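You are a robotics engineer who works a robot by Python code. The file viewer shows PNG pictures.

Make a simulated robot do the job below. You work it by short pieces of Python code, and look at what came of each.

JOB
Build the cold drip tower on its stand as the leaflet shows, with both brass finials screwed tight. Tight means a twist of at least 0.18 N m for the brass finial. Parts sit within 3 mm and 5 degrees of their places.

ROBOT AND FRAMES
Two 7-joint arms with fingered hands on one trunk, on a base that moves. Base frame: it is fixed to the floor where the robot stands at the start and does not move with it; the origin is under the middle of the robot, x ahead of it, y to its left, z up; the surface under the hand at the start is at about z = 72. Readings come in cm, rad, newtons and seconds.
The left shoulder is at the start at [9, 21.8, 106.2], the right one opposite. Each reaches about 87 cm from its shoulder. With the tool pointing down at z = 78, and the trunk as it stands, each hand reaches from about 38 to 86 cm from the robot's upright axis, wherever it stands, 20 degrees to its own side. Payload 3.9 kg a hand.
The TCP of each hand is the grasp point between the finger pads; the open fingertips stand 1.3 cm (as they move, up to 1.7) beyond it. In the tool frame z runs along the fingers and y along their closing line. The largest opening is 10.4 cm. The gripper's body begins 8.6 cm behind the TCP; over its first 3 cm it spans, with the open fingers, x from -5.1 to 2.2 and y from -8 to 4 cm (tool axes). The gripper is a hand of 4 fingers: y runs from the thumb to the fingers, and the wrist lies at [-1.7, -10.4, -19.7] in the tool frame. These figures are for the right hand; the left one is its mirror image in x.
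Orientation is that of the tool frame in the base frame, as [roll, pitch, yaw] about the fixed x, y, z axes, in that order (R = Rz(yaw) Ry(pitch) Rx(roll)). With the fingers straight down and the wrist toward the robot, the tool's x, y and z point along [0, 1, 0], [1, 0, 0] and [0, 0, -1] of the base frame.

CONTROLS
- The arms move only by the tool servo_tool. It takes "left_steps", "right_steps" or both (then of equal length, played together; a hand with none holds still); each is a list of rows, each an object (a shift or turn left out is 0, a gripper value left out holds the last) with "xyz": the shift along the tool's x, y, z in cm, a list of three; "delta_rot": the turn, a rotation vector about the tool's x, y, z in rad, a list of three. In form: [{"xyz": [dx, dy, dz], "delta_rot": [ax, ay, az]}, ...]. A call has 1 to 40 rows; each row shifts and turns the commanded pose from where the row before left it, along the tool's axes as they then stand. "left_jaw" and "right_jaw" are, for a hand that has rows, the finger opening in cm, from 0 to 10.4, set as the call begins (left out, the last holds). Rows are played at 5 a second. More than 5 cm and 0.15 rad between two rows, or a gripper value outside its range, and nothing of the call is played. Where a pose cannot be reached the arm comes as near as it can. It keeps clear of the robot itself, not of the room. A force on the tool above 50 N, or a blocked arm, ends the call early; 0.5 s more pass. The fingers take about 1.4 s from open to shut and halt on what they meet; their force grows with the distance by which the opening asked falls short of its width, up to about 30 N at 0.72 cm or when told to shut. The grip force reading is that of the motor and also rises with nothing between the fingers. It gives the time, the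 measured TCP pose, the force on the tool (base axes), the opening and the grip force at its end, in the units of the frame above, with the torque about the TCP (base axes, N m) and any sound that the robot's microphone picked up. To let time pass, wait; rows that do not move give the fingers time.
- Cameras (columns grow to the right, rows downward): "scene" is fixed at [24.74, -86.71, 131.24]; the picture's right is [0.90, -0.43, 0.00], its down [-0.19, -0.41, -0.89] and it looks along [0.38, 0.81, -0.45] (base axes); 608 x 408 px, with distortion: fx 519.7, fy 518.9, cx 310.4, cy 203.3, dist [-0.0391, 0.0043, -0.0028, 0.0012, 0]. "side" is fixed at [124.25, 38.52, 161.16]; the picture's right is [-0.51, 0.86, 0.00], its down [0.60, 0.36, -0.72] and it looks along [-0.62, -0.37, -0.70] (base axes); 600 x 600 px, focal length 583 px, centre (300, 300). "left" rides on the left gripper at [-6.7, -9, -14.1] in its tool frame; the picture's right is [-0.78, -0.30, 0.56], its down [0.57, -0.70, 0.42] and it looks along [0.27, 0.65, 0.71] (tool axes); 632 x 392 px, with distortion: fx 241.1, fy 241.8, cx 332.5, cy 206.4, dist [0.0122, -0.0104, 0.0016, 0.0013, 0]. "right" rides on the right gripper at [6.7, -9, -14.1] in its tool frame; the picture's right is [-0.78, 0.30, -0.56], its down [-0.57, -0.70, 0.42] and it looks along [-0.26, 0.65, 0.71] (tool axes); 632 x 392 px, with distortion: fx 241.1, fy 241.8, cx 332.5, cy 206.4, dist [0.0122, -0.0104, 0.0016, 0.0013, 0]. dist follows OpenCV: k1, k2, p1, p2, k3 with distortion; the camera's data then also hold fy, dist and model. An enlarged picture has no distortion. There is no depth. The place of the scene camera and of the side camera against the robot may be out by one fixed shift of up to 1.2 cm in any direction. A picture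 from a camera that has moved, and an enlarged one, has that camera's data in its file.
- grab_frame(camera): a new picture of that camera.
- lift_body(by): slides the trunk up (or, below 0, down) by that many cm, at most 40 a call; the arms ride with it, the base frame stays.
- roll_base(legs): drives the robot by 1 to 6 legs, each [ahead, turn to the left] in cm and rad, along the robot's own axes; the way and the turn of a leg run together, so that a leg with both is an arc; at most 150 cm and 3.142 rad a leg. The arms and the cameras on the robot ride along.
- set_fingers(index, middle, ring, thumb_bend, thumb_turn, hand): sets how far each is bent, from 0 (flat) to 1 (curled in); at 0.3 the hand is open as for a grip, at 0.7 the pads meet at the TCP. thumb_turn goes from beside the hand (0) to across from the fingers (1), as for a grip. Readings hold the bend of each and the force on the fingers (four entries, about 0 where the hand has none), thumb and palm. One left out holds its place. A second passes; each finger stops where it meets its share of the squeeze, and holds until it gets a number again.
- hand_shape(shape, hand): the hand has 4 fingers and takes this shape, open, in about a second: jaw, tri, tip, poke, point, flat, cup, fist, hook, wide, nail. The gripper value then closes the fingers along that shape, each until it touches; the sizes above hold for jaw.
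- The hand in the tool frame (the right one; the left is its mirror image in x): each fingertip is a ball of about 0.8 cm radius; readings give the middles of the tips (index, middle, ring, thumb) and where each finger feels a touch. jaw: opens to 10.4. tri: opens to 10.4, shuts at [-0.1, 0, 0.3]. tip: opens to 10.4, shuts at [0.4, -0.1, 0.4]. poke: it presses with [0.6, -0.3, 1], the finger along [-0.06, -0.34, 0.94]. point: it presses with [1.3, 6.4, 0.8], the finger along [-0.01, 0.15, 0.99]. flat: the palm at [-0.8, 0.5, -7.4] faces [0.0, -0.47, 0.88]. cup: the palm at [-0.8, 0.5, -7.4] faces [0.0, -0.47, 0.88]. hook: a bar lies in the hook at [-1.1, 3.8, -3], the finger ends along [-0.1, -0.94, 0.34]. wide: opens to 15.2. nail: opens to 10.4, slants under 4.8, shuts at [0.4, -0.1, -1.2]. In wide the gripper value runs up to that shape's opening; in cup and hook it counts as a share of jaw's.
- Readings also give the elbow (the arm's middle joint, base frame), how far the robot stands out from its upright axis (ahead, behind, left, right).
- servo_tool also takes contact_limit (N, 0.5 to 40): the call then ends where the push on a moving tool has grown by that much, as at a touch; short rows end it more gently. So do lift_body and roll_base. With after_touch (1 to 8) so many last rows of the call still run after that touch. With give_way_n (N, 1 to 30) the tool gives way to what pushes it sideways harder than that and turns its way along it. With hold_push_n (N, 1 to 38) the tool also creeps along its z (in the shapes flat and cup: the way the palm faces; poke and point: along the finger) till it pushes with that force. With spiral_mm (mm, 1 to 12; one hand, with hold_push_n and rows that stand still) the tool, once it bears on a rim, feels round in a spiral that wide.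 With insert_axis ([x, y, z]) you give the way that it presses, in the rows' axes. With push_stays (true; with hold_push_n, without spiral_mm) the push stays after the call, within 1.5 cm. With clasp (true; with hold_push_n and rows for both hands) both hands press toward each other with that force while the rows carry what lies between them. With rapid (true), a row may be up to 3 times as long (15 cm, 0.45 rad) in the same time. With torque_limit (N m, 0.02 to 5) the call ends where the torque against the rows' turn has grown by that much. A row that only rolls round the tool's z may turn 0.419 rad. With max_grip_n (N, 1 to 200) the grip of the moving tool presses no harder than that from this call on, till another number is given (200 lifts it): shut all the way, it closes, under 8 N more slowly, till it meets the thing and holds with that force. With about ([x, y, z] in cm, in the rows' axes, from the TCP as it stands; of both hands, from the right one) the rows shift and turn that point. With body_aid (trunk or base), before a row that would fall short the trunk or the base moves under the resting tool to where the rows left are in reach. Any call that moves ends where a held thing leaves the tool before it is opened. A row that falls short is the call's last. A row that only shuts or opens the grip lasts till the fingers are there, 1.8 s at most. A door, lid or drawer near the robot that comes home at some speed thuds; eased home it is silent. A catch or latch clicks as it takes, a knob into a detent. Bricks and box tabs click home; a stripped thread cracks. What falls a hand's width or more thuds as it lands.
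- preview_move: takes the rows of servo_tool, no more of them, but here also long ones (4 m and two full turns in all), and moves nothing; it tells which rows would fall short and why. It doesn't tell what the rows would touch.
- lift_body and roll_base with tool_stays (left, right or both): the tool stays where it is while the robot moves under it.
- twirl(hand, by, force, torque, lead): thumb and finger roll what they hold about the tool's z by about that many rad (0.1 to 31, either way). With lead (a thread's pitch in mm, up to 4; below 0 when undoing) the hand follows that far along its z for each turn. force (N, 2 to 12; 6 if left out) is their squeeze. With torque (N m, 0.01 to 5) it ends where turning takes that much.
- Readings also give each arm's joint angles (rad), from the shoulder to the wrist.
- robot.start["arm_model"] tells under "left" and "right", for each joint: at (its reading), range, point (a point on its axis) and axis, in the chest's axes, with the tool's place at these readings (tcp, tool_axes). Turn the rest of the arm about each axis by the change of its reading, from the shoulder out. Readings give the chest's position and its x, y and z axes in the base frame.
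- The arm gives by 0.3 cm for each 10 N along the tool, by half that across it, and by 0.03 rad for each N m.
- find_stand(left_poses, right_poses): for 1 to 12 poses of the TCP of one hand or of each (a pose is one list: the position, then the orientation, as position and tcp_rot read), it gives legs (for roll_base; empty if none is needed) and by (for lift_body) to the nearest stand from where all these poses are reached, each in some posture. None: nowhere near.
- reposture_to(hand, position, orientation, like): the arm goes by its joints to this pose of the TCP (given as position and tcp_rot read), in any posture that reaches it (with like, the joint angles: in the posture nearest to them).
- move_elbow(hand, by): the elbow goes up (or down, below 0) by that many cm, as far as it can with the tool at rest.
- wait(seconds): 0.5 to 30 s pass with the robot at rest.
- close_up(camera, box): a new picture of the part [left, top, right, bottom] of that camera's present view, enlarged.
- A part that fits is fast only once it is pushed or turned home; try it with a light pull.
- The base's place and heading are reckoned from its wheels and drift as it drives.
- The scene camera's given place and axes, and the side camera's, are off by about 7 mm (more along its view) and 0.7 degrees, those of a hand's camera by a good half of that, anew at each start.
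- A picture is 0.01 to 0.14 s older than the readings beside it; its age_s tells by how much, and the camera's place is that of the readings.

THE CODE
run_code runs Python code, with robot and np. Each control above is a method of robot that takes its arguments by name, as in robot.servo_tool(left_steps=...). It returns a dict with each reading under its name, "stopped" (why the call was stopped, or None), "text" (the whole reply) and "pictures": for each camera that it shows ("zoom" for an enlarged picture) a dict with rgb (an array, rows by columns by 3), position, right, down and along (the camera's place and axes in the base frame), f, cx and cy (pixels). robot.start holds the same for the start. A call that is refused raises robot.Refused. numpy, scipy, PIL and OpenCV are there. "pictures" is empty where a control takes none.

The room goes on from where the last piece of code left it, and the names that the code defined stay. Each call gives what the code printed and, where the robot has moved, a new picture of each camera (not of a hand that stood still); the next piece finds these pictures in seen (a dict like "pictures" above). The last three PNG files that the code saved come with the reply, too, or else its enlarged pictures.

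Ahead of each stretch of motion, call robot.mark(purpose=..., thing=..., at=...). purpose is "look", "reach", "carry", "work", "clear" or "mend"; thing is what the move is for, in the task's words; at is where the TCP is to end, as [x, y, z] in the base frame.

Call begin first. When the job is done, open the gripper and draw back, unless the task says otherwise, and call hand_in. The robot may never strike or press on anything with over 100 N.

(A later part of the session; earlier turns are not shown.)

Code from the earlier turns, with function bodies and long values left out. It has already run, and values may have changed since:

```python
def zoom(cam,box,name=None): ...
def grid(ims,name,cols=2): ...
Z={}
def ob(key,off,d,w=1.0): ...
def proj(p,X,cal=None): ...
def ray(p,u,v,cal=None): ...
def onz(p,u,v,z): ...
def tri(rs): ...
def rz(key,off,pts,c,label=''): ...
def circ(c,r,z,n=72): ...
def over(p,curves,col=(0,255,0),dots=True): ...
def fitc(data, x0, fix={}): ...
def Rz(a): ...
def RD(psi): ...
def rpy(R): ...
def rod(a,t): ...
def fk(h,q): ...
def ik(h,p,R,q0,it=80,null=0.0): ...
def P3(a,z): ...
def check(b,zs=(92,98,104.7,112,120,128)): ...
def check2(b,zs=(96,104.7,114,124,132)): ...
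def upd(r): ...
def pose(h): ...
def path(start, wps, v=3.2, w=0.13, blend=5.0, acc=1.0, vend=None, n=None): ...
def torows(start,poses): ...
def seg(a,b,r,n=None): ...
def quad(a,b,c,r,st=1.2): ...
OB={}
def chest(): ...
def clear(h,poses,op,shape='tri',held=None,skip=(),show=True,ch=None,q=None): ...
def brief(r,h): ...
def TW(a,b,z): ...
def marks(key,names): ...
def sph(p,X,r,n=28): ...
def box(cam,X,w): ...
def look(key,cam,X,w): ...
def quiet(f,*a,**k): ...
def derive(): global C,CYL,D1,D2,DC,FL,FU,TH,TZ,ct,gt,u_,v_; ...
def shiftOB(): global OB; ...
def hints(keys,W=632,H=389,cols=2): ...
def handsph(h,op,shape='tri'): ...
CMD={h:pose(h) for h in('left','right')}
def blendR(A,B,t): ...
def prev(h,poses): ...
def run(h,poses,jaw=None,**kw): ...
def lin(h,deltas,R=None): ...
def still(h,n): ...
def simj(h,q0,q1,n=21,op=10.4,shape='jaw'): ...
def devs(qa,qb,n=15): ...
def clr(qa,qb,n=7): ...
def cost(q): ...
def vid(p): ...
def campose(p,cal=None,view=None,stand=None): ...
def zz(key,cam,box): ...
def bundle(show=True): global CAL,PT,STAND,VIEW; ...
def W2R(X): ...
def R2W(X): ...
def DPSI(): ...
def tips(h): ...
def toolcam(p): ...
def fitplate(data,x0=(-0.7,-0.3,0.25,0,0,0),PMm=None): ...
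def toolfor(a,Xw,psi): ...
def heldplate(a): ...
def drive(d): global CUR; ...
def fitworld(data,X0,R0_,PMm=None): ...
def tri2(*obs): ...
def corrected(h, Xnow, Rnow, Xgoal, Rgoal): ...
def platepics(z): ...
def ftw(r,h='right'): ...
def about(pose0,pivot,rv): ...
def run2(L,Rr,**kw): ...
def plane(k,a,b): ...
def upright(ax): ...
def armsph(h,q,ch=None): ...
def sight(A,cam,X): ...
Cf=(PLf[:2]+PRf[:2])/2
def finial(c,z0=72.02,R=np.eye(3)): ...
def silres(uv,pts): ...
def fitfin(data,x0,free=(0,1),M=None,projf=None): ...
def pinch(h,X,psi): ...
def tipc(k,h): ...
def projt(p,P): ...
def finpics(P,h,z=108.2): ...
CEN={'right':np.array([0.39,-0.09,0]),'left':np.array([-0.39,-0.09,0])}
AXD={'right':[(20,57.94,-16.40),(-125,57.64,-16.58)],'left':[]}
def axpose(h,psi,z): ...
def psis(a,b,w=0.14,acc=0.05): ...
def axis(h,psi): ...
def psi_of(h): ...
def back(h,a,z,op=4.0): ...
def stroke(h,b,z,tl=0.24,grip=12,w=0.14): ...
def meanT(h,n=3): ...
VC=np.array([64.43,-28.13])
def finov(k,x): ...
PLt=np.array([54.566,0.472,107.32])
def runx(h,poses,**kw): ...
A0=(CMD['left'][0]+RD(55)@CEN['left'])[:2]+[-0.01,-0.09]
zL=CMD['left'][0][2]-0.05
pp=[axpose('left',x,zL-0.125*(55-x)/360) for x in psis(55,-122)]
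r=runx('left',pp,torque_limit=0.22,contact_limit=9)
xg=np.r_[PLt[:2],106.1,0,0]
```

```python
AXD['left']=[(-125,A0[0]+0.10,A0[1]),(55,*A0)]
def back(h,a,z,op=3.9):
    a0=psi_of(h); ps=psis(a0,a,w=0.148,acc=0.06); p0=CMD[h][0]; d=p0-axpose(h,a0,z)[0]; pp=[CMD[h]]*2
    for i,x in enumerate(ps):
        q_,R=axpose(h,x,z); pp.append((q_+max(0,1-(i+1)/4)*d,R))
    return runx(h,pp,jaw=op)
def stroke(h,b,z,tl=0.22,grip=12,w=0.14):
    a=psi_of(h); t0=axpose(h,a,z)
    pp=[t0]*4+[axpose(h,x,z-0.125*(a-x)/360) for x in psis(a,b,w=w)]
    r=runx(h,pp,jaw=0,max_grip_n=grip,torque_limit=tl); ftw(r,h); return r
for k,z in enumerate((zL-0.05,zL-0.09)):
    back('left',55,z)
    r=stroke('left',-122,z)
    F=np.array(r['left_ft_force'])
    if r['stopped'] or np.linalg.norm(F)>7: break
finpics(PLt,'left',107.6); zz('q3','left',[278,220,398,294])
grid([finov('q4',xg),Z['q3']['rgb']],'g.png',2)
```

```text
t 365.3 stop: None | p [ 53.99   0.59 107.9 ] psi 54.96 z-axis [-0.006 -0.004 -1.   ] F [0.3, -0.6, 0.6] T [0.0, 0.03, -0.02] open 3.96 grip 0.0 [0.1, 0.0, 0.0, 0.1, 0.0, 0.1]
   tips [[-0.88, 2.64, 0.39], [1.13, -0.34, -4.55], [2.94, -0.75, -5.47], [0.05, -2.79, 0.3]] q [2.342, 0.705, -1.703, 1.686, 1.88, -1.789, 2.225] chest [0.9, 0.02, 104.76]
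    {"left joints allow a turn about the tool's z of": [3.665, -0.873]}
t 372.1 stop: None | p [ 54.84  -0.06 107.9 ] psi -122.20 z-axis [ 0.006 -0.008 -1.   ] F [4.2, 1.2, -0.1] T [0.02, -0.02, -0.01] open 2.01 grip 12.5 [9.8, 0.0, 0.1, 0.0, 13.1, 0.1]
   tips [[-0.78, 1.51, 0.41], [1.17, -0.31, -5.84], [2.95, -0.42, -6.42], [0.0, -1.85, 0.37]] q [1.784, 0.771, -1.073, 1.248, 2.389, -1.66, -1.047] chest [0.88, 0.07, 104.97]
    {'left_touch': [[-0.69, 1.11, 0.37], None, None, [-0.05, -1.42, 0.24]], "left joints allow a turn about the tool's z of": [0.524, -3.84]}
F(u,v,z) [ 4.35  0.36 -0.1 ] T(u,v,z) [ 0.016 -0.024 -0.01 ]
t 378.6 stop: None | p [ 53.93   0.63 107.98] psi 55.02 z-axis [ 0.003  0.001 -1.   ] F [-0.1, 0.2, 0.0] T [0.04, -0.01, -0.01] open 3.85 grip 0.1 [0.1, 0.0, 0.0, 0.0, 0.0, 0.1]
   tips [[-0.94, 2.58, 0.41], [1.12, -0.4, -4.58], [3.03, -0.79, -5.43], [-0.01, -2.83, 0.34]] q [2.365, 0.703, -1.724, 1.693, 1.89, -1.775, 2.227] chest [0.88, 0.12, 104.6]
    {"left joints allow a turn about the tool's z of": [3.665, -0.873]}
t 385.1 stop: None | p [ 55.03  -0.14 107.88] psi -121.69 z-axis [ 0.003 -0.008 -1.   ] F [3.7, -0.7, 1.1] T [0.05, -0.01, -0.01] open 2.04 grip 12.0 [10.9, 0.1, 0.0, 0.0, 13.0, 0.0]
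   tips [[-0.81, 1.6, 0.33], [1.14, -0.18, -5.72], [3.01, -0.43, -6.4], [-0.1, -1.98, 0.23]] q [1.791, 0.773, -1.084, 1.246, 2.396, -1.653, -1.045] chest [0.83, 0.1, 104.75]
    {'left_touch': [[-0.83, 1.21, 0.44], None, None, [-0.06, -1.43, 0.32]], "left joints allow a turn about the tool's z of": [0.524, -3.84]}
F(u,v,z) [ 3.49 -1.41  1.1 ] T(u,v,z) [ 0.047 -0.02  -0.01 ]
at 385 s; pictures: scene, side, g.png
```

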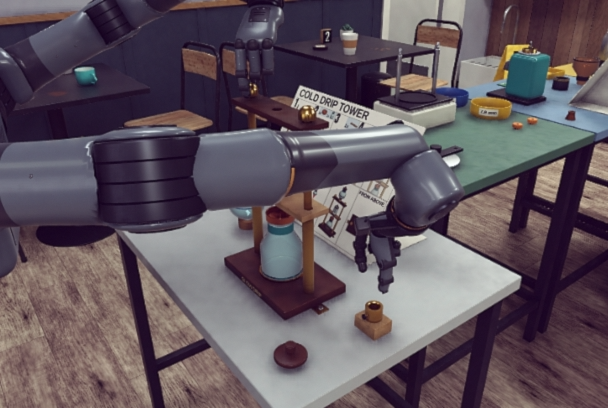

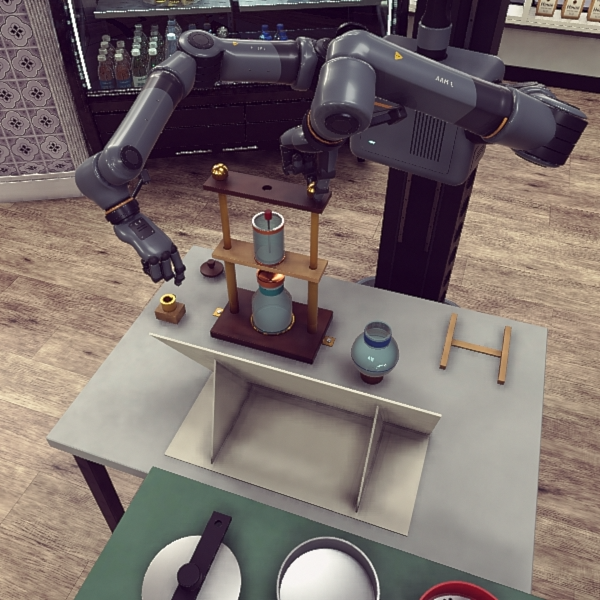

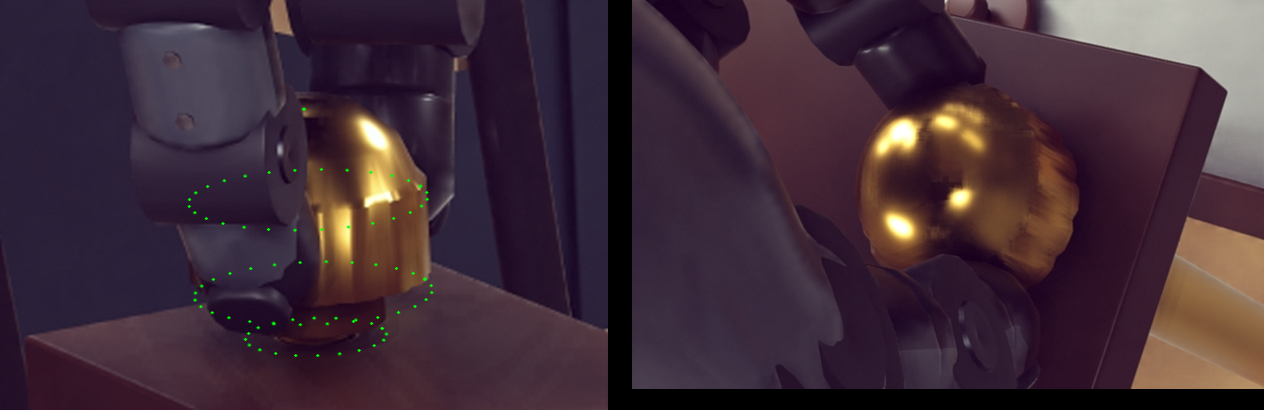

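```python
AXD['left']=[(-125,A0[0]+0.10,A0[1]),(55,A0[0]+0.13,A0[1]+0.05)]
for k,z in enumerate((zL-0.30,zL-0.34,zL-0.37)):
    back('left',55,z)
    r=stroke('left',-122,z)
    F=np.array(r['left_ft_force'])
    if r['stopped'] or np.linalg.norm(F)>7: break
finpics(PLt,'left',107.6); zz('q3','left',[278,220,398,294])
grid([finov('q4',xg),Z['q3']['rgb']],'g.png',2)
```

```text
t 392.3 stop: None | p [ 54.18   0.64 107.77] psi 55.13 z-axis [ 0.002 -0.003 -1.   ] F [0.0, -0.3, -0.4] T [0.03, 0.02, 0.03] open 3.79 grip 0.0 [0.0, 0.0, 0.0, 0.0, 0.0, 0.0]
   tips [[-0.88, 2.64, 0.39], [1.07, -0.34, -4.56], [2.98, -0.69, -5.42], [-0.01, -2.76, 0.29]] q [2.358, 0.705, -1.724, 1.693, 1.887, -1.772, 2.227] chest [0.78, 0.08, 104.7]
    {"left joints allow a turn about the tool's z of": [3.665, -0.873]}
t 399.2 stop: None | p [ 54.91  -0.26 107.67] psi -121.91 z-axis [ 0.001 -0.002 -1.   ] F [2.5, 0.6, 0.5] T [-0.02, 0.02, 0.03] open 2.13 grip 11.4 [10.7, 0.0, 0.1, 0.1, 12.9, 0.1]
   tips [[-0.81, 1.53, 0.39], [1.08, -0.2, -5.68], [3.03, -0.41, -6.42], [0.01, -2.11, 0.31]] q [1.785, 0.771, -1.08, 1.251, 2.393, -1.656, -1.042] chest [0.82, 0.1, 104.76]
    {'left_touch': [[-0.82, 1.13, 0.35], None, None, [-0.08, -1.48, 0.36]], "left joints allow a turn about the tool's z of": [0.524, -3.84]}
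F(u,v,z) [2.57 0.1  0.5 ] T(u,v,z) [-0.016  0.024  0.03 ]
t 405.7 stop: None | p [ 54.24   0.76 107.79] psi 55.59 z-axis [-0.002 -0.002 -1.   ] F [-0.6, 0.0, 0.1] T [0.02, -0.03, -0.02] open 3.86 grip 0.0 [0.0, 0.0, 0.0, 0.0, 0.1, 0.0]
   tips [[-0.91, 2.6, 0.35], [1.01, -0.39, -4.61], [2.93, -0.67, -5.4], [-0.02, -2.87, 0.29]] q [2.361, 0.698, -1.733, 1.682, 1.892, -1.772, 2.227] chest [0.87, 0.03, 104.84]
    {"left joints allow a turn about the tool's z of": [3.665, -0.873]}
t 412.6 stop: None | p [ 54.85   0.01 107.83] psi -121.74 z-axis [ 0.001 -0.002 -1.   ] F [3.7, -2.9, 0.6] T [-0.05, -0.02, 0.04] open 2.05 grip 11.9 [11.3, 0.0, 0.0, 0.0, 11.8, 0.1]
   tips [[-0.75, 1.61, 0.36], [1.17, -0.35, -5.61], [3.03, -0.42, -6.48], [0.08, -2.06, 0.25]] q [1.792, 0.778, -1.093, 1.255, 2.402, -1.651, -1.044] chest [0.89, 0.07, 104.88]
    {'left_touch': [[-0.76, 1.12, 0.43], None, None, [-0.12, -1.49, 0.3]], "left joints allow a turn about the tool's z of": [0.524, -3.84]}
F(u,v,z) [ 3.06 -3.57  0.6 ] T(u,v,z) [-0.053 -0.01   0.04 ]
t 420.0 stop: None | p [ 54.24   0.68 107.84] psi 55.82 z-axis [ 0.003 -0.004 -1.   ] F [-0.1, -0.8, -0.5] T [0.01, -0.01, 0.0] open 3.83 grip 0.0 [0.0, 0.0, 0.1, 0.0, 0.0, 0.1]
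   tips [[-0.91, 2.56, 0.41], [1.07, -0.33, -4.63], [2.94, -0.67, -5.35], [-0.01, -2.84, 0.36]] q [2.363, 0.702, -1.737, 1.691, 1.892, -1.765, 2.234] chest [0.75, 0.13, 104.92]
    {"left joints allow a turn about the tool's z of": [3.665, -0.873]}
t 426.9 stop: None | p [ 54.86  -0.03 107.85] psi -121.51 z-axis [-0.    -0.004 -1.   ] F [1.7, -0.1, -0.1] T [-0.04, 0.01, 0.0] open 2.08 grip 11.5 [10.5, 0.0, 0.0, 0.1, 10.4, 0.0]
   tips [[-0.77, 1.62, 0.43], [1.06, -0.08, -5.8], [3.0, -0.48, -6.48], [-0.08, -1.98, 0.23]] q [1.785, 0.78, -1.091, 1.258, 2.396, -1.646, -1.04] chest [0.86, -0.01, 105.03]
    {'left_touch': [[-0.77, 1.07, 0.45], None, None, [-0.06, -1.45, 0.29]], "left joints allow a turn about the tool's z of": [0.524, -3.84]}
F(u,v,z) [ 1.65 -0.43 -0.1 ] T(u,v,z) [-0.037  0.018  0.   ]
at 428 s; pictures: scene, side, g.png
```

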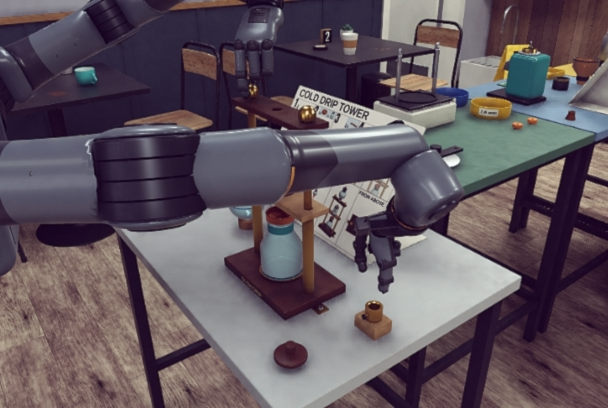

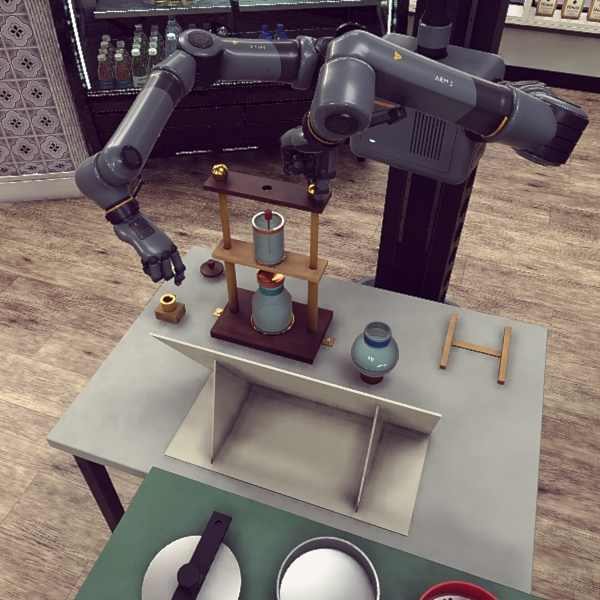

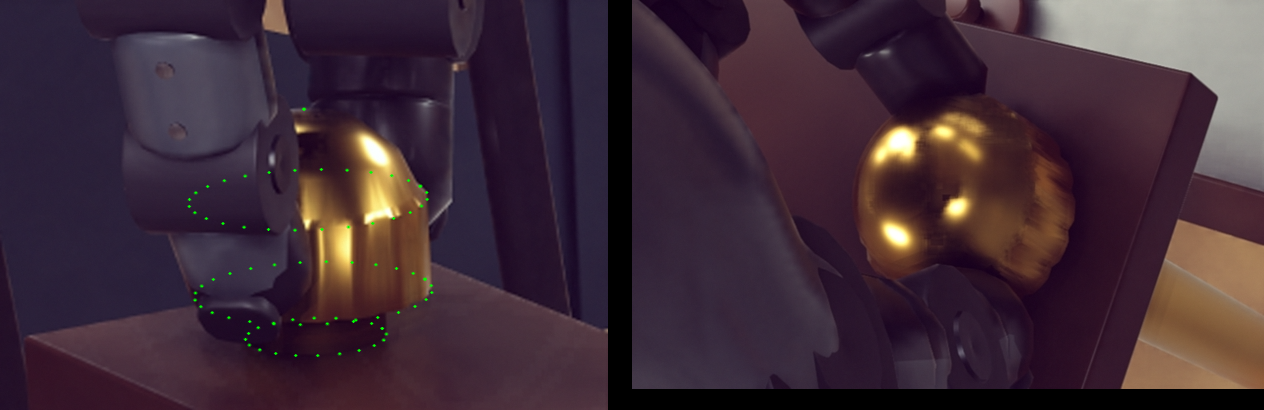

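```python
z=zL-0.60
back('left',55,z)
zz('q3a','left',[278,220,398,294])
t0=axpose('left',55,z)
pp=[t0]*4+[axpose('left',x,z) for x in psis(55,-122,w=0.09,acc=0.05)]; print(len(pp))
r=runx('left',pp[:40],jaw=0,max_grip_n=16,torque_limit=0.23); ftw(r,'left')
finpics(PLt,'left',107.6); zz('q3','left',[278,220,398,294])
grid([finov('q4',xg),Z['q3']['rgb'],Z['q3a']['rgb']],'g.png',2)
```

```text
t 434.2 stop: None | p [ 54.34   0.81 107.69] psi 55.59 z-axis [ 0.001 -0.002 -1.   ] F [-0.1, 0.8, 0.0] T [0.01, 0.04, 0.0] open 3.93 grip 0.0 [0.1, 0.1, 0.0, 0.0, 0.0, 0.0]
   tips [[-0.93, 2.77, 0.46], [1.15, -0.38, -4.61], [2.98, -0.64, -5.4], [-0.01, -2.8, 0.23]] q [2.381, 0.696, -1.759, 1.688, 1.906, -1.749, 2.225] chest [0.67, 0.04, 104.9]
    {"left joints allow a turn about the tool's z of": [3.665, -0.873]}
40
t 440.8 stop: stopped in row 20 (left hand): the torque grew by the amount asked; the commanded pose is now the measured one | p [ 54.91   0.8  107.6 ] psi -17.29 z-axis [ 0.001 -0.003 -1.   ] F [1.3, 1.6, 0.5] T [0.0, -0.02, 0.26] open 1.84 grip 16.0 [16.9, 0.1, 0.0, 0.1, 16.5, 0.0]
   tips [[-0.8, 1.49, 0.48], [1.1, -0.32, -5.69], [2.97, -0.53, -6.52], [-0.08, -2.07, 0.21]] q [2.176, 1.124, -1.597, 2.023, 1.649, -1.133, 1.117] chest [0.83, 0.17, 104.98]
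    {'left_touch': [[-0.85, 1.16, 0.57], None, None, [-0.14, -1.49, 0.32]], "left joints allow a turn about the tool's z of": [2.269, -2.094], 'stopped in row 20 (left hand)': 'the torque grew by the amount asked; the commanded pose is now the measured one'}
F(u,v,z) [1.59 1.32 0.5 ] T(u,v,z) [-0.004 -0.02   0.26 ]
at 441 s; pictures: scene, left, side, g.png
```

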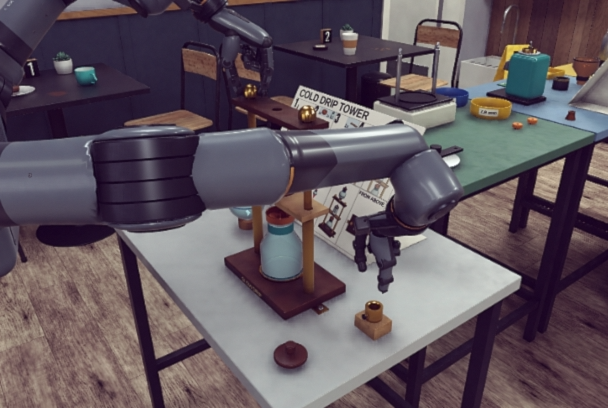

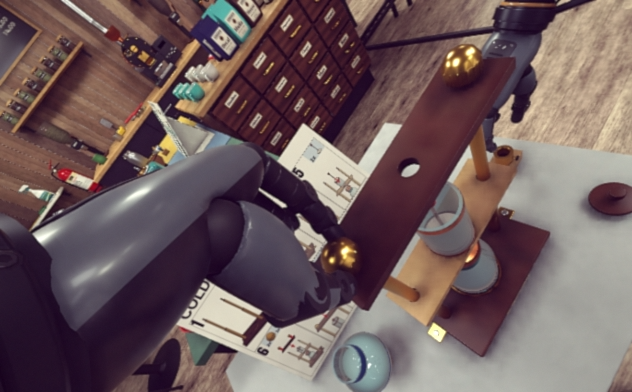

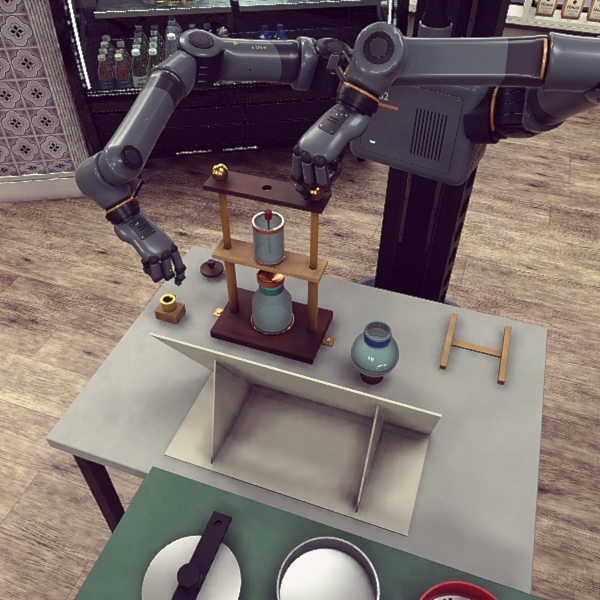

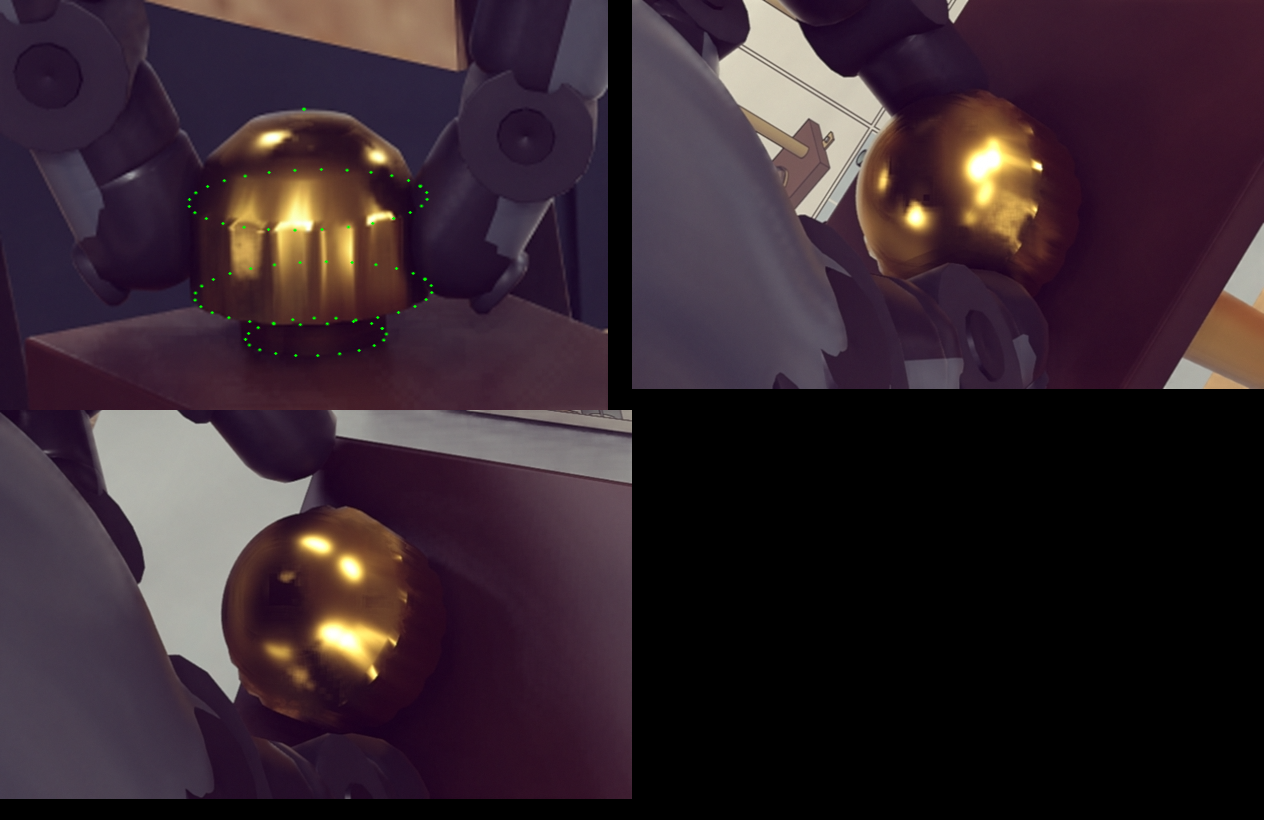

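```python
T=meanT('left',2)
zz('v3','right',[235,240,335,325]); zz('d3','right',[20,180,150,280]); look('v4','scene',P3(VC,75.5),50); look('v5','side',P3(VC,75.5),50)
grid([Z[k]['rgb'] for k in('v3','d3','v4','v5')],'g.png',2)
```

```text
twist about the axis [0.253 0.263] mean 0.258 F [1.255 2.65  0.485]
at 442 s; pictures: scene, side, g.png
```

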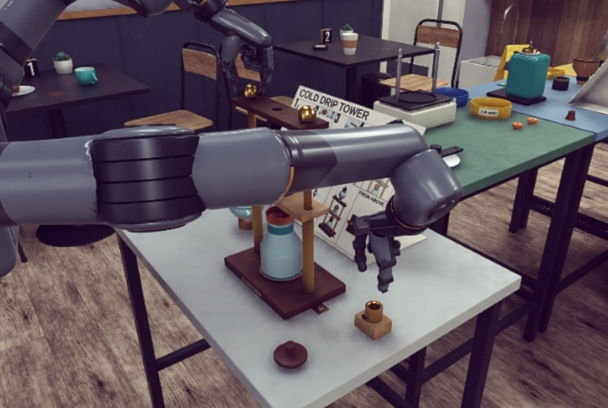

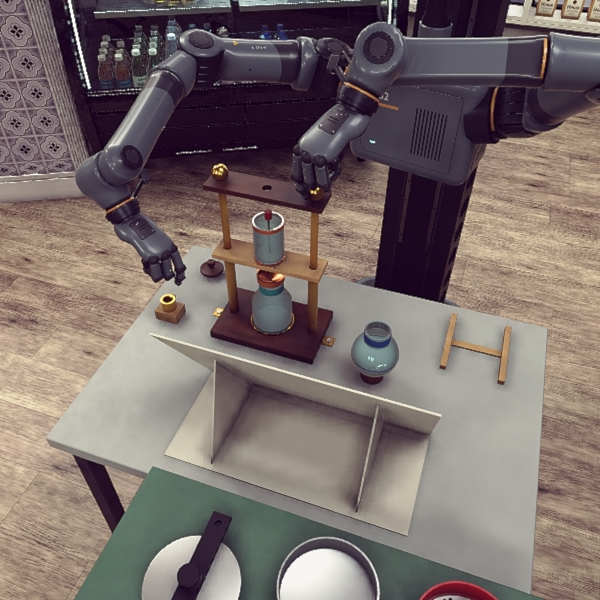

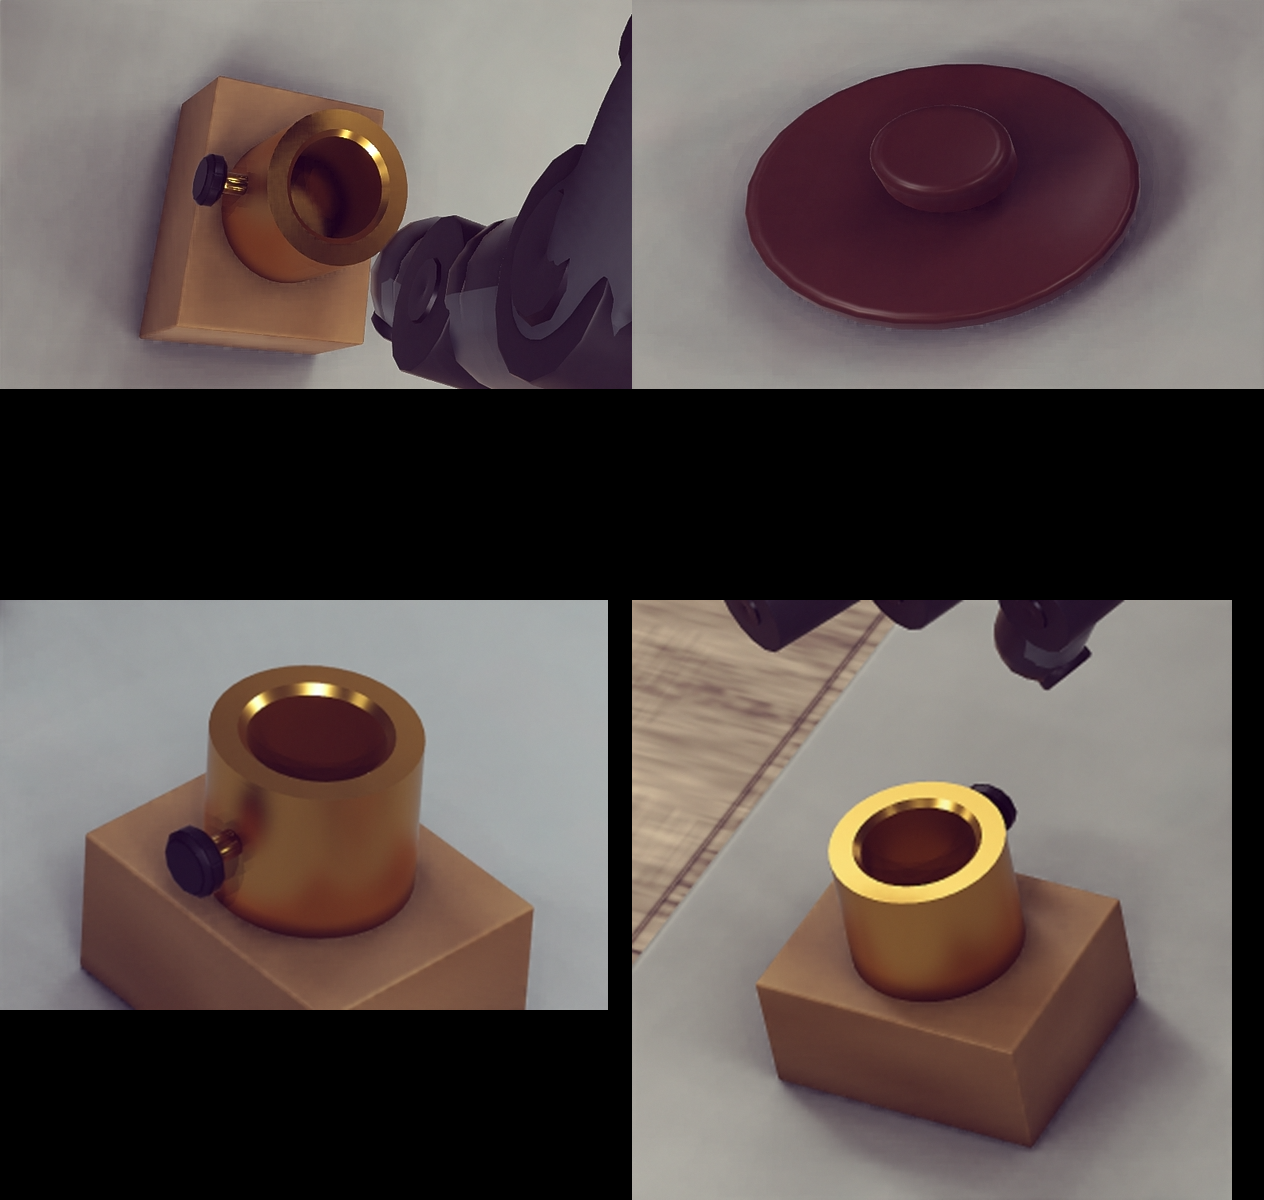

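```python
OB['finL']=np.array([[*P3(PLt,107.2),1.5]])
vr=[('v4',(0,600),[(209,722),(240,683),(310,665),(380,681),(425,737),(395,782),(325,799),(250,779)]),
    ('v5',(632,600),[(829,852),(855,805),(930,782),(985,795),(1007,830),(975,882),(905,904),(850,888)])]
vf=fitc(vr,(64.43,-28.13,76.95,1.47))
vh=fitc([('v3',(0,0),[(268,190),(280,137),(333,109),(385,130),(407,190),(390,243),(340,266),(290,243)])],(64.43,-28.13,vf[2],1.47),{2:vf[2]})
print('knob',tri2(('v4',191,863-600),('v3',205,181)))
cp,cR=chest(); Cf3=P3(Cf,0)
for dz in(0,8,14):
    ch=(cp+[0,0,dz],cR); print('trunk +',dz)
    for nm,h,X,psi in(('valve pick','right',P3(VC,75.8),82),('valve over','right',P3(Cf,112.5),83),('valve in','right',P3(Cf,107.7),83),('lid pick','right',[48.8,-29,75],50),('lid over','right',P3(Cf,123.5),50),('globe pick','left',[57,15.2,83.5],-35),('globe over','left',P3(Cf,122),-35)):
        print(nm,end=': '); clear(h,[(np.array(X,float),RD(psi))]*3,4,'tri',ch=ch,skip=('valve','lid','globe','top'))
```

```text
fit [ 64.42  -28.158  76.905   1.497] rms 0.019507207472173226
fit [ 64.254 -28.222  76.905   1.505] rms 0.01628977094615632
knob [ 61.995 -28.797  75.905]
trunk + 0
valve pick: 3 rows; near: {} | joint margin 0.48 err 0.00 arm low 89 q [ 1.202  1.078 -1.268  1.172  2.229 -1.161 -1.296]
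valve over: 3 rows; near: {} | joint margin 0.41 err 0.00 arm low 101 q [ 1.886  1.13  -1.215  1.512  2.344 -1.381 -0.534]
valve in: 3 rows; near: {('hand', 'PL'): (3.6, 0), ('hand', 'finR'): (3.3, 0), ('hand', 'finL'): (2.5, 2)} | joint margin 0.43 err 0.00 arm low 100 q [ 1.828  1.172 -1.26   1.624  2.327 -1.275 -0.553]
lid pick: 3 rows; near: {} | joint margin 0.32 err 0.00 arm low 89 q [ 1.399  1.749 -1.818  2.198  1.814 -0.42  -0.399]
lid over: 3 rows; near: {} | joint margin 0.60 err 0.00 arm low 101 q [ 2.172  1.13  -1.327  1.458  2.164 -1.389  0.072]
globe pick: 3 rows; near: {} | joint margin 0.33 err 0.00 arm low 97 q [ 1.543  1.436 -1.709  2.182  1.203 -0.623  0.682]
globe over: 3 rows; near: {} | joint margin 0.64 err 0.00 arm low 101 q [ 2.187  0.764 -1.268  1.395  1.851 -1.371  0.618]
trunk + 8
valve pick: 3 rows; near: {} | joint margin 0.50 err 0.00 arm low 89 q [ 1.087  0.937 -1.236  1.009  2.183 -1.117 -1.409]
valve over: 3 rows; near: {} | joint margin 0.45 err 0.00 arm low 108 q [ 1.79   1.191 -1.292  1.686  2.309 -1.206 -0.567]
valve in: 3 rows; near: {('hand', 'PL'): (3.6, 0), ('hand', 'finR'): (3.3, 0), ('hand', 'finL'): (2.5, 2)} | joint margin 0.48 err 0.00 arm low 108 q [ 1.735  1.206 -1.342  1.759  2.275 -1.107 -0.589]
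lid pick: 3 rows; near: {} | joint margin 0.34 err 0.00 arm low 89 q [ 1.353  1.571 -1.989  2.076  1.708 -0.206 -0.365]
lid over: 3 rows; near: {} | joint margin 0.65 err 0.00 arm low 109 q [ 2.1    1.244 -1.413  1.72   2.128 -1.194  0.115]
globe pick: 3 rows; near: {} | joint margin 0.42 err 0.00 arm low 97 q [ 1.387  1.337 -1.78   2.095  0.898 -0.508  0.856]
globe over: 3 rows; near: {} | joint margin 0.79 err 0.00 arm low 109 q [ 2.094  0.849 -1.342  1.651  1.766 -1.217  0.741]
trunk + 14
valve pick: 3 rows; near: {} | joint margin 0.52 err 0.00 arm low 89 q [ 1.021  0.771 -1.181  0.773  2.139 -1.127 -1.535]
valve over: 3 rows; near: {} | joint margin 0.49 err 0.00 arm low 114 q [ 1.721  1.207 -1.355  1.774  2.265 -1.083 -0.595]
valve in: 3 rows; near: {('hand', 'PL'): (3.6, 0), ('hand', 'finR'): (3.3, 0), ('hand', 'finL'): (2.5, 2)} | joint margin 0.54 err 0.00 arm low 114 q [ 1.664  1.203 -1.406  1.819  2.221 -0.99  -0.618]
lid pick: 3 rows; near: {} | joint margin 0.41 err 0.00 arm low 89 q [ 1.384  1.378 -2.149  1.927  1.973 -0.045 -0.593]
lid over: 3 rows; near: {} | joint margin 0.64 err 0.00 arm low 115 q [ 2.056  1.296 -1.494  1.869  2.071 -1.051  0.143]
globe pick: 3 rows; near: {} | joint margin 0.53 err 0.00 arm low 97 q [ 1.268  1.244 -1.812  1.981  0.675 -0.433  0.996]
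globe over: 3 rows; near: {} | joint margin 0.72 err 0.00 arm low 115 q [ 2.029  0.88  -1.41   1.789  1.668 -1.11   0.83 ]
at 442 s; pictures: none, as the robot has not moved
```

```python
VCr=vh[:2].copy(); Rread=pose('right')[0].copy()
GC=np.array([57.04,15.25])
p0,R0c=CMD['left']
hg=W2R(P3(GC,90.5))
Lp=path(CMD['left'],[(p0+[0,0,4.5],None),(np.array([56,13.5,110.]),RD(-28)),(hg,RD(-35))],v=3.0,blend=5,acc=0.8); print(len(Lp))
clear('left',Lp,4.4,'tip'); prev('left',Lp); clear('left',[Lp[-1]],10.4,'tri'); clear('right',[CMD['right']],10.4,'tri')
robot.mark(purpose='clear',thing='left brass finial',at=list(p0+[0,0,4.5]))
r=run('left',still('left',2),jaw=4.4)
robot.mark(purpose='reach',thing='glass globe',at=list(hg))
Lp=path(CMD['left'],[(p0+[0,0,4.5],None),(np.array([56,13.5,110.]),RD(-28)),(hg,RD(-35))],v=3.0,blend=5,acc=0.8)
r=run('left',Lp)
r=upd(robot.hand_shape(shape='tri',hand='left')); brief(r,'left')
robot.mark(purpose='reach',thing='brass valve',at=[64.3,-28.2,76.3])
r=upd(robot.hand_shape(shape='tri',hand='right')); brief(r,'right')
look('v3','right',P3(VC,76),100); look('g1','left',P3(GC,82),150); look('q6','scene',P3(PLt,107.3),36); look('q7','side',P3(Cf,106.1),50)
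grid([Z[k]['rgb'] for k in('v3','g1','q6','q7')],'g.png',2)
```

```text
16
16 rows; near: {('hand', 'PL'): (1.5, 0), ('hand', 'top'): (0.6, 0), ('hand', 'finL'): (0.3, 0), ('hand', 'globe'): (3.5, 15)} | joint margin 0.32 err 0.00 arm low 100 q [ 1.414  1.475 -1.339  2.187  1.415 -0.842  0.539]
preview: every row is in reach
1 rows; near: {} | joint margin 0.32 err 0.00 arm low 100 q [ 1.763  1.484 -1.734  2.19   1.465 -0.707  0.562]
1 rows; near: {} | joint margin 0.46 err 0.00 arm low 97 q [ 1.44   1.165 -1.479  1.221  2.399 -1.187 -1.276]
t 443.4 stop: None | p [ 55.03   0.65 107.7 ] psi -17.63 z-axis [ 0.002 -0.004 -1.   ] F [-0.2, 0.4, -0.7] T [0.03, 0.03, -0.01] open 4.42 grip 0.0 [0.1, 0.0, 0.1, 0.0, 0.0, 0.1]
   tips [[-0.9, 2.88, 0.39], [1.09, -0.34, -4.56], [3.0, -0.73, -5.42], [0.01, -3.11, 0.25]] q [2.175, 1.124, -1.595, 2.023, 1.651, -1.131, 1.112] chest [0.81, 0.12, 104.98]
    {'left_mean force': [0.47, 0.55, 0.14], 'right_mean force': [0.02, 0.04, -0.02], "left joints allow a turn about the tool's z of": [2.269, -2.094]}
t 447.0 stop: None | p [57.26 15.28 90.57] psi -34.99 z-axis [ 0.     0.007 -1.   ] F [-0.8, 0.5, -0.3] T [0.0, -0.01, -0.02] open 4.41 grip 0.0 [0.0, 0.1, 0.0, 0.1, 0.1, 0.0]
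   tips [[-0.9, 2.88, 0.39], [1.09, -0.34, -4.56], [3.0, -0.73, -5.42], [0.01, -3.11, 0.25]] q [1.78, 1.482, -1.747, 2.182, 1.48, -0.71, 0.548] chest [0.81, 0.12, 104.95]
    {"left joints allow a turn about the tool's z of": [3.316, -3.142]}
t 447.9 stop: None | p [57.26 15.28 90.6 ] psi -35.00 z-axis [-0.001  0.005 -1.   ] F [0.2, 0.1, 0.9] T [0.01, 0.02, -0.02] open 9.4 grip 0.1 [0.1, 0.0, 0.0, 0.1, 0.0, 0.0]
   tips [[-1.19, 5.78, 0.2], [1.06, 5.55, 0.41], [3.0, -0.73, -5.42], [-0.01, -5.91, 0.1]] q [1.78, 1.484, -1.745, 2.182, 1.48, -0.71, 0.55] chest [0.82, 0.12, 104.95]
t 449.0 stop: None | p [ 64.04 -28.16  83.02] psi 81.83 z-axis [-0.002  0.002 -1.   ] F [0.9, 0.1, 0.6] T [-0.01, 0.01, 0.02] open 10.0 grip 0.0 [0.0, 0.0, 0.0, 0.1, 0.0, 0.1]
   tips [[1.15, 5.82, 0.34], [-1.06, 5.27, 0.53], [-2.93, -0.72, -5.45], [-0.05, -5.86, 0.17]] q [1.534, 1.164, -1.628, 1.218, 2.499, -1.154, -1.314] chest [0.81, 0.12, 104.95]
at 451 s; pictures: scene, right, left, side, g.png
```

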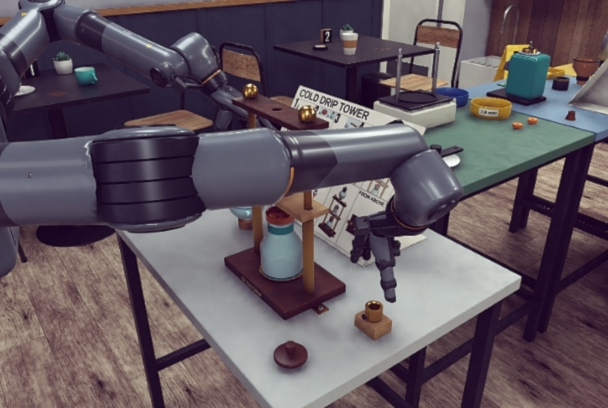

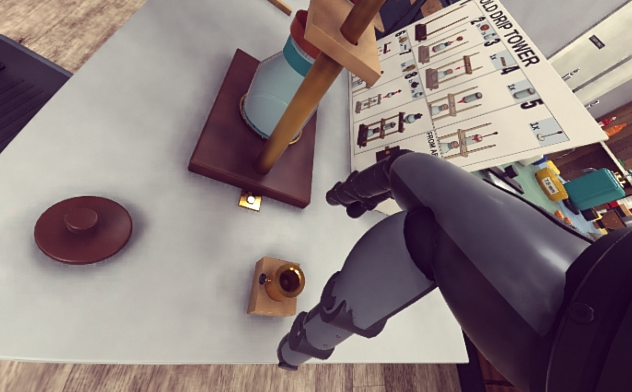

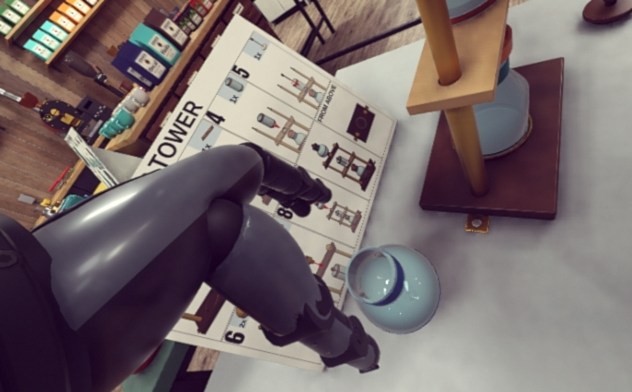

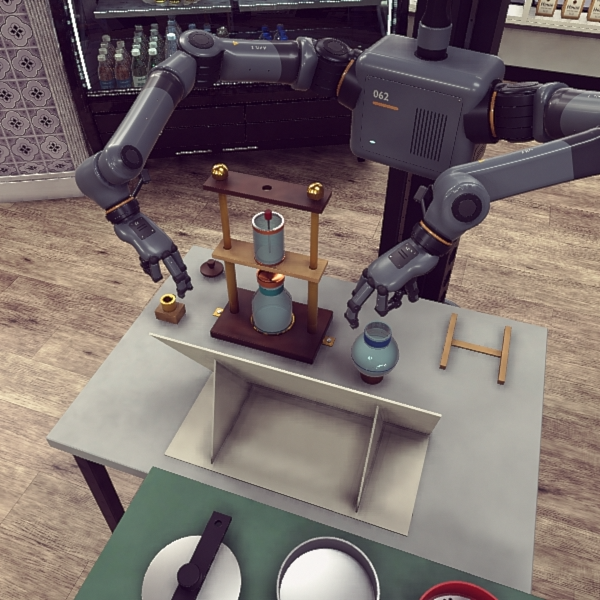

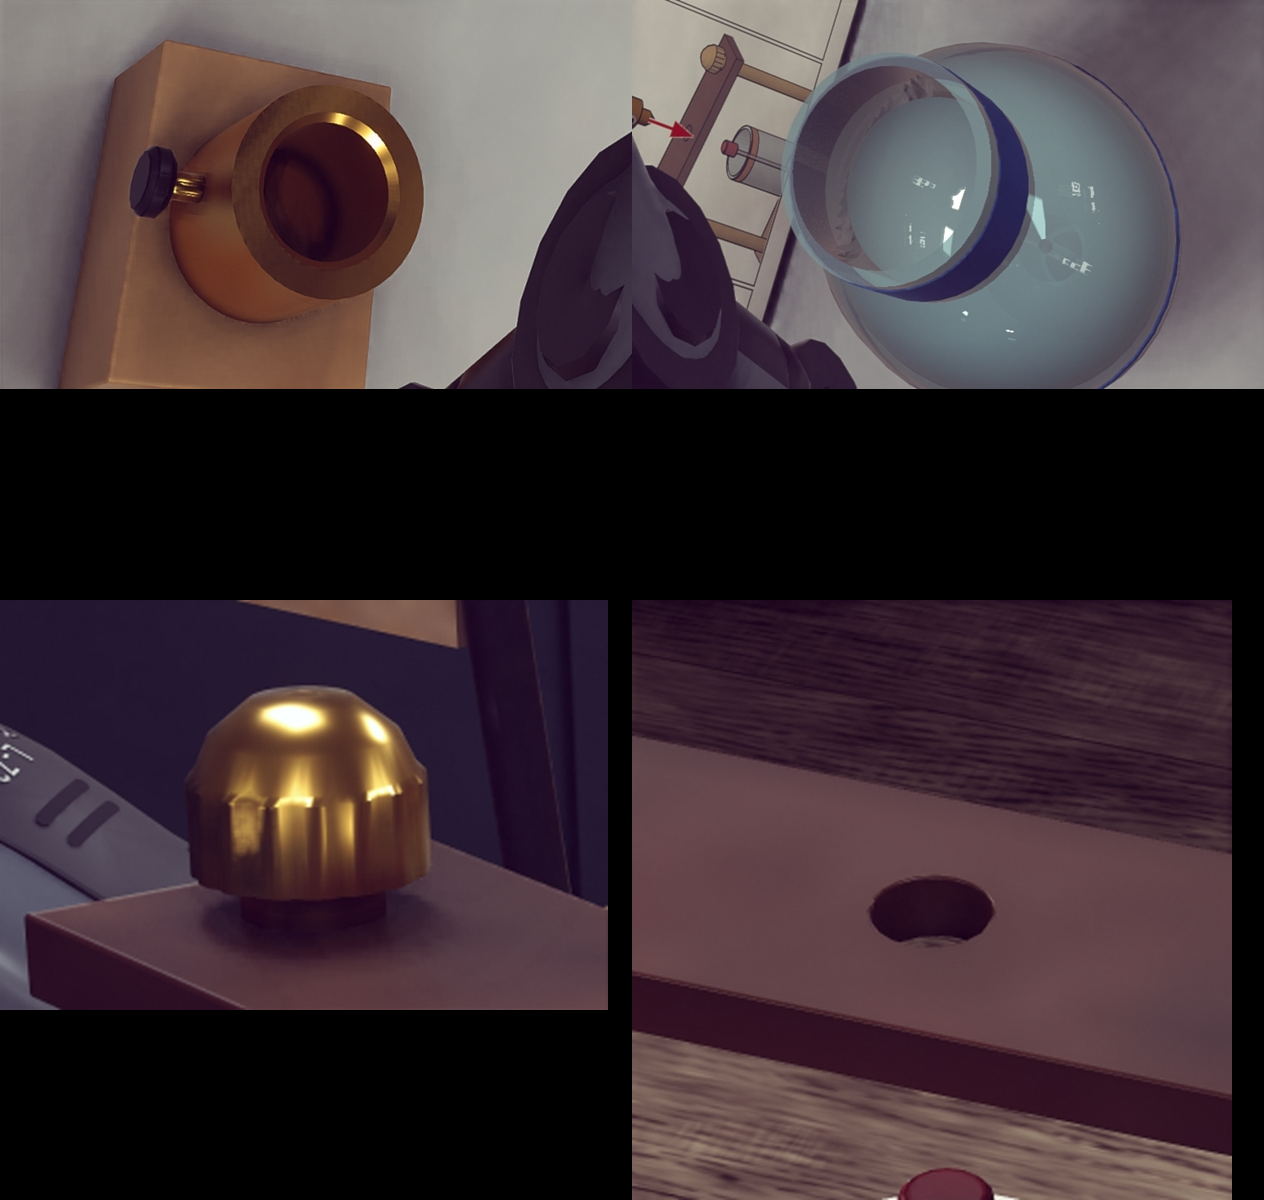

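```python
look('q8','scene',P3(Cf,106.1),30); grid([Z['q8']['rgb']],'g.png',1)
hc=fitc([('q7',(632,600),[(868,911),(885,886),(935,874),(978,885),(995,911),(975,938),(930,948),(885,936)])],(56.2,-7.85,106.11,0.7),{2:106.11})
vh=fitc([('v3',(0,0),[(231,190),(250,122),(322,85),(392,115),(423,195),(400,268),(335,299),(262,268)])],(64.43,-28.13,76.9,1.5),{2:76.905})
vh2=fitc([('v3',(0,0),[(231,190),(250,122),(322,85),(392,115),(423,195),(400,268),(335,299),(262,268)])],(64.43,-28.13,76.9,1.5),{3:1.5})
gp=[('g1',(632,0),[(782,172),(797,105),(845,62),(895,53),(950,75),(985,120),(995,170),(975,235),(930,278),(880,288),(820,260)])]
gh=fitc(gp,(57.04,15.25,84.75,2.35),{2:84.75}); gh2=fitc(gp,(57.04,15.25,84.75,2.35),{3:2.35})
print(R2W(pose('right')[0]),R2W(pose('left')[0]))
```

```text
fit [ 56.281  -7.85  106.11    0.904] rms 0.01698392252181609
fit [ 64.241 -28.229  76.905   1.505] rms 0.01320281088514813
fit [ 64.213 -28.254  76.978   1.5  ] rms 0.013156521740082227
fit [57.451 15.267 84.75   2.46 ] rms 0.059000491690961714
fit [56.96  15.252 85.635  2.35 ] rms 0.05635535321722823
[ 64.03  -28.049  83.02 ] [57.192 15.382 90.6  ]
at 454 s; pictures: g.png
```

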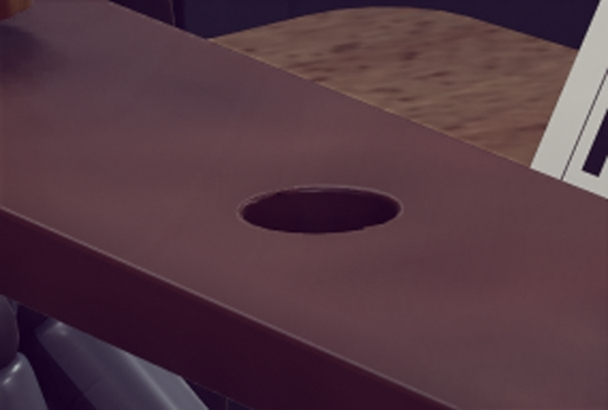

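```python
HCw=tri2(('q8',320,210),('q7',931-632,311)); print('hole',HCw)
CMD['right']=(pose('right')[0],RD(82)); CMD['left']=(pose('left')[0],RD(-35))
tr=W2R(P3([64.24,-28.23],76.25))-RD(82)@np.array([-0.11,0,0]); tl=W2R(P3([57.2,15.26],86.3))-RD(-35)@np.array([0.11,0,0])
Rp=path(CMD['right'],[(tr+[0,0,3.5],None),(tr,None)],v=1.4,acc=0.4,blend=1.5); Lp=path(CMD['left'],[(tl,None)],n=len(Rp),acc=0.4,v=1.4); print(len(Rp))
r=run2(Lp,Rp,left_jaw=6.4,right_jaw=4.4)
zz('v3','right',[255,215,385,295]); zz('g1','left',[275,205,425,298]); look('v4','scene',P3(VC,75.8),50); look('v5','side',P3(VC,75.8),50)
def tip3(k,h): return [sph(k,t,0.7,16) for t in tips(h)[[0,1,3]]]
grid([Z['v3']['rgb'],Z['g1']['rgb'],over('v4',tip3('v4','right')),over('v5',tip3('v5','right'))],'g.png',2)
```

```text
hole [ 56.269  -7.852 106.115]
9
t 458.0 stop: None | p [56.96 14.87 86.12] psi -34.99 z-axis [-0.001  0.006 -1.   ] F [0.1, -0.2, 0.5] T [0.02, 0.02, -0.01] open 6.47 grip 0.1 [0.1, 0.1, 0.0, 0.0, 0.1, 0.0]
   tips [[-1.0, 4.05, 0.37], [1.16, 3.98, 0.35], [3.0, -0.73, -5.42], [0.04, -4.07, 0.3]] q [1.688, 1.45, -1.78, 2.192, 1.307, -0.641, 0.651] chest [0.81, 0.12, 104.95]
    {"left joints allow a turn about the tool's z of": [3.316, -2.443], "right joints allow a turn about the tool's z of": [0.698, -0.698]}
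F(u,v,z) [ 0.06 -0.22  0.5 ] T(u,v,z) [ 0.024  0.016 -0.01 ]
t 458.0 stop: None | p [ 64.41 -28.22  76.33] psi 81.83 z-axis [-0.002  0.002 -1.   ] F [0.1, -1.1, -1.1] T [-0.01, 0.01, 0.03] open 4.35 grip 0.0 [0.0, 0.1, 0.0, 0.0, 0.1, 0.0]
   tips [[1.03, 3.04, 0.43], [-1.07, 3.04, 0.42], [-2.93, -0.72, -5.45], [0.02, -3.08, 0.29]] q [1.401, 1.091, -1.592, 1.154, 2.473, -1.089, -1.386] chest [0.81, 0.12, 104.95]
    {"left joints allow a turn about the tool's z of": [3.316, -2.443], "right joints allow a turn about the tool's z of": [0.698, -0.698]}
F(u,v,z) [-0.12 -1.1  -1.1 ] T(u,v,z) [-0.008  0.012  0.03 ]
at 458 s; pictures: scene, right, left, side, g.png
```

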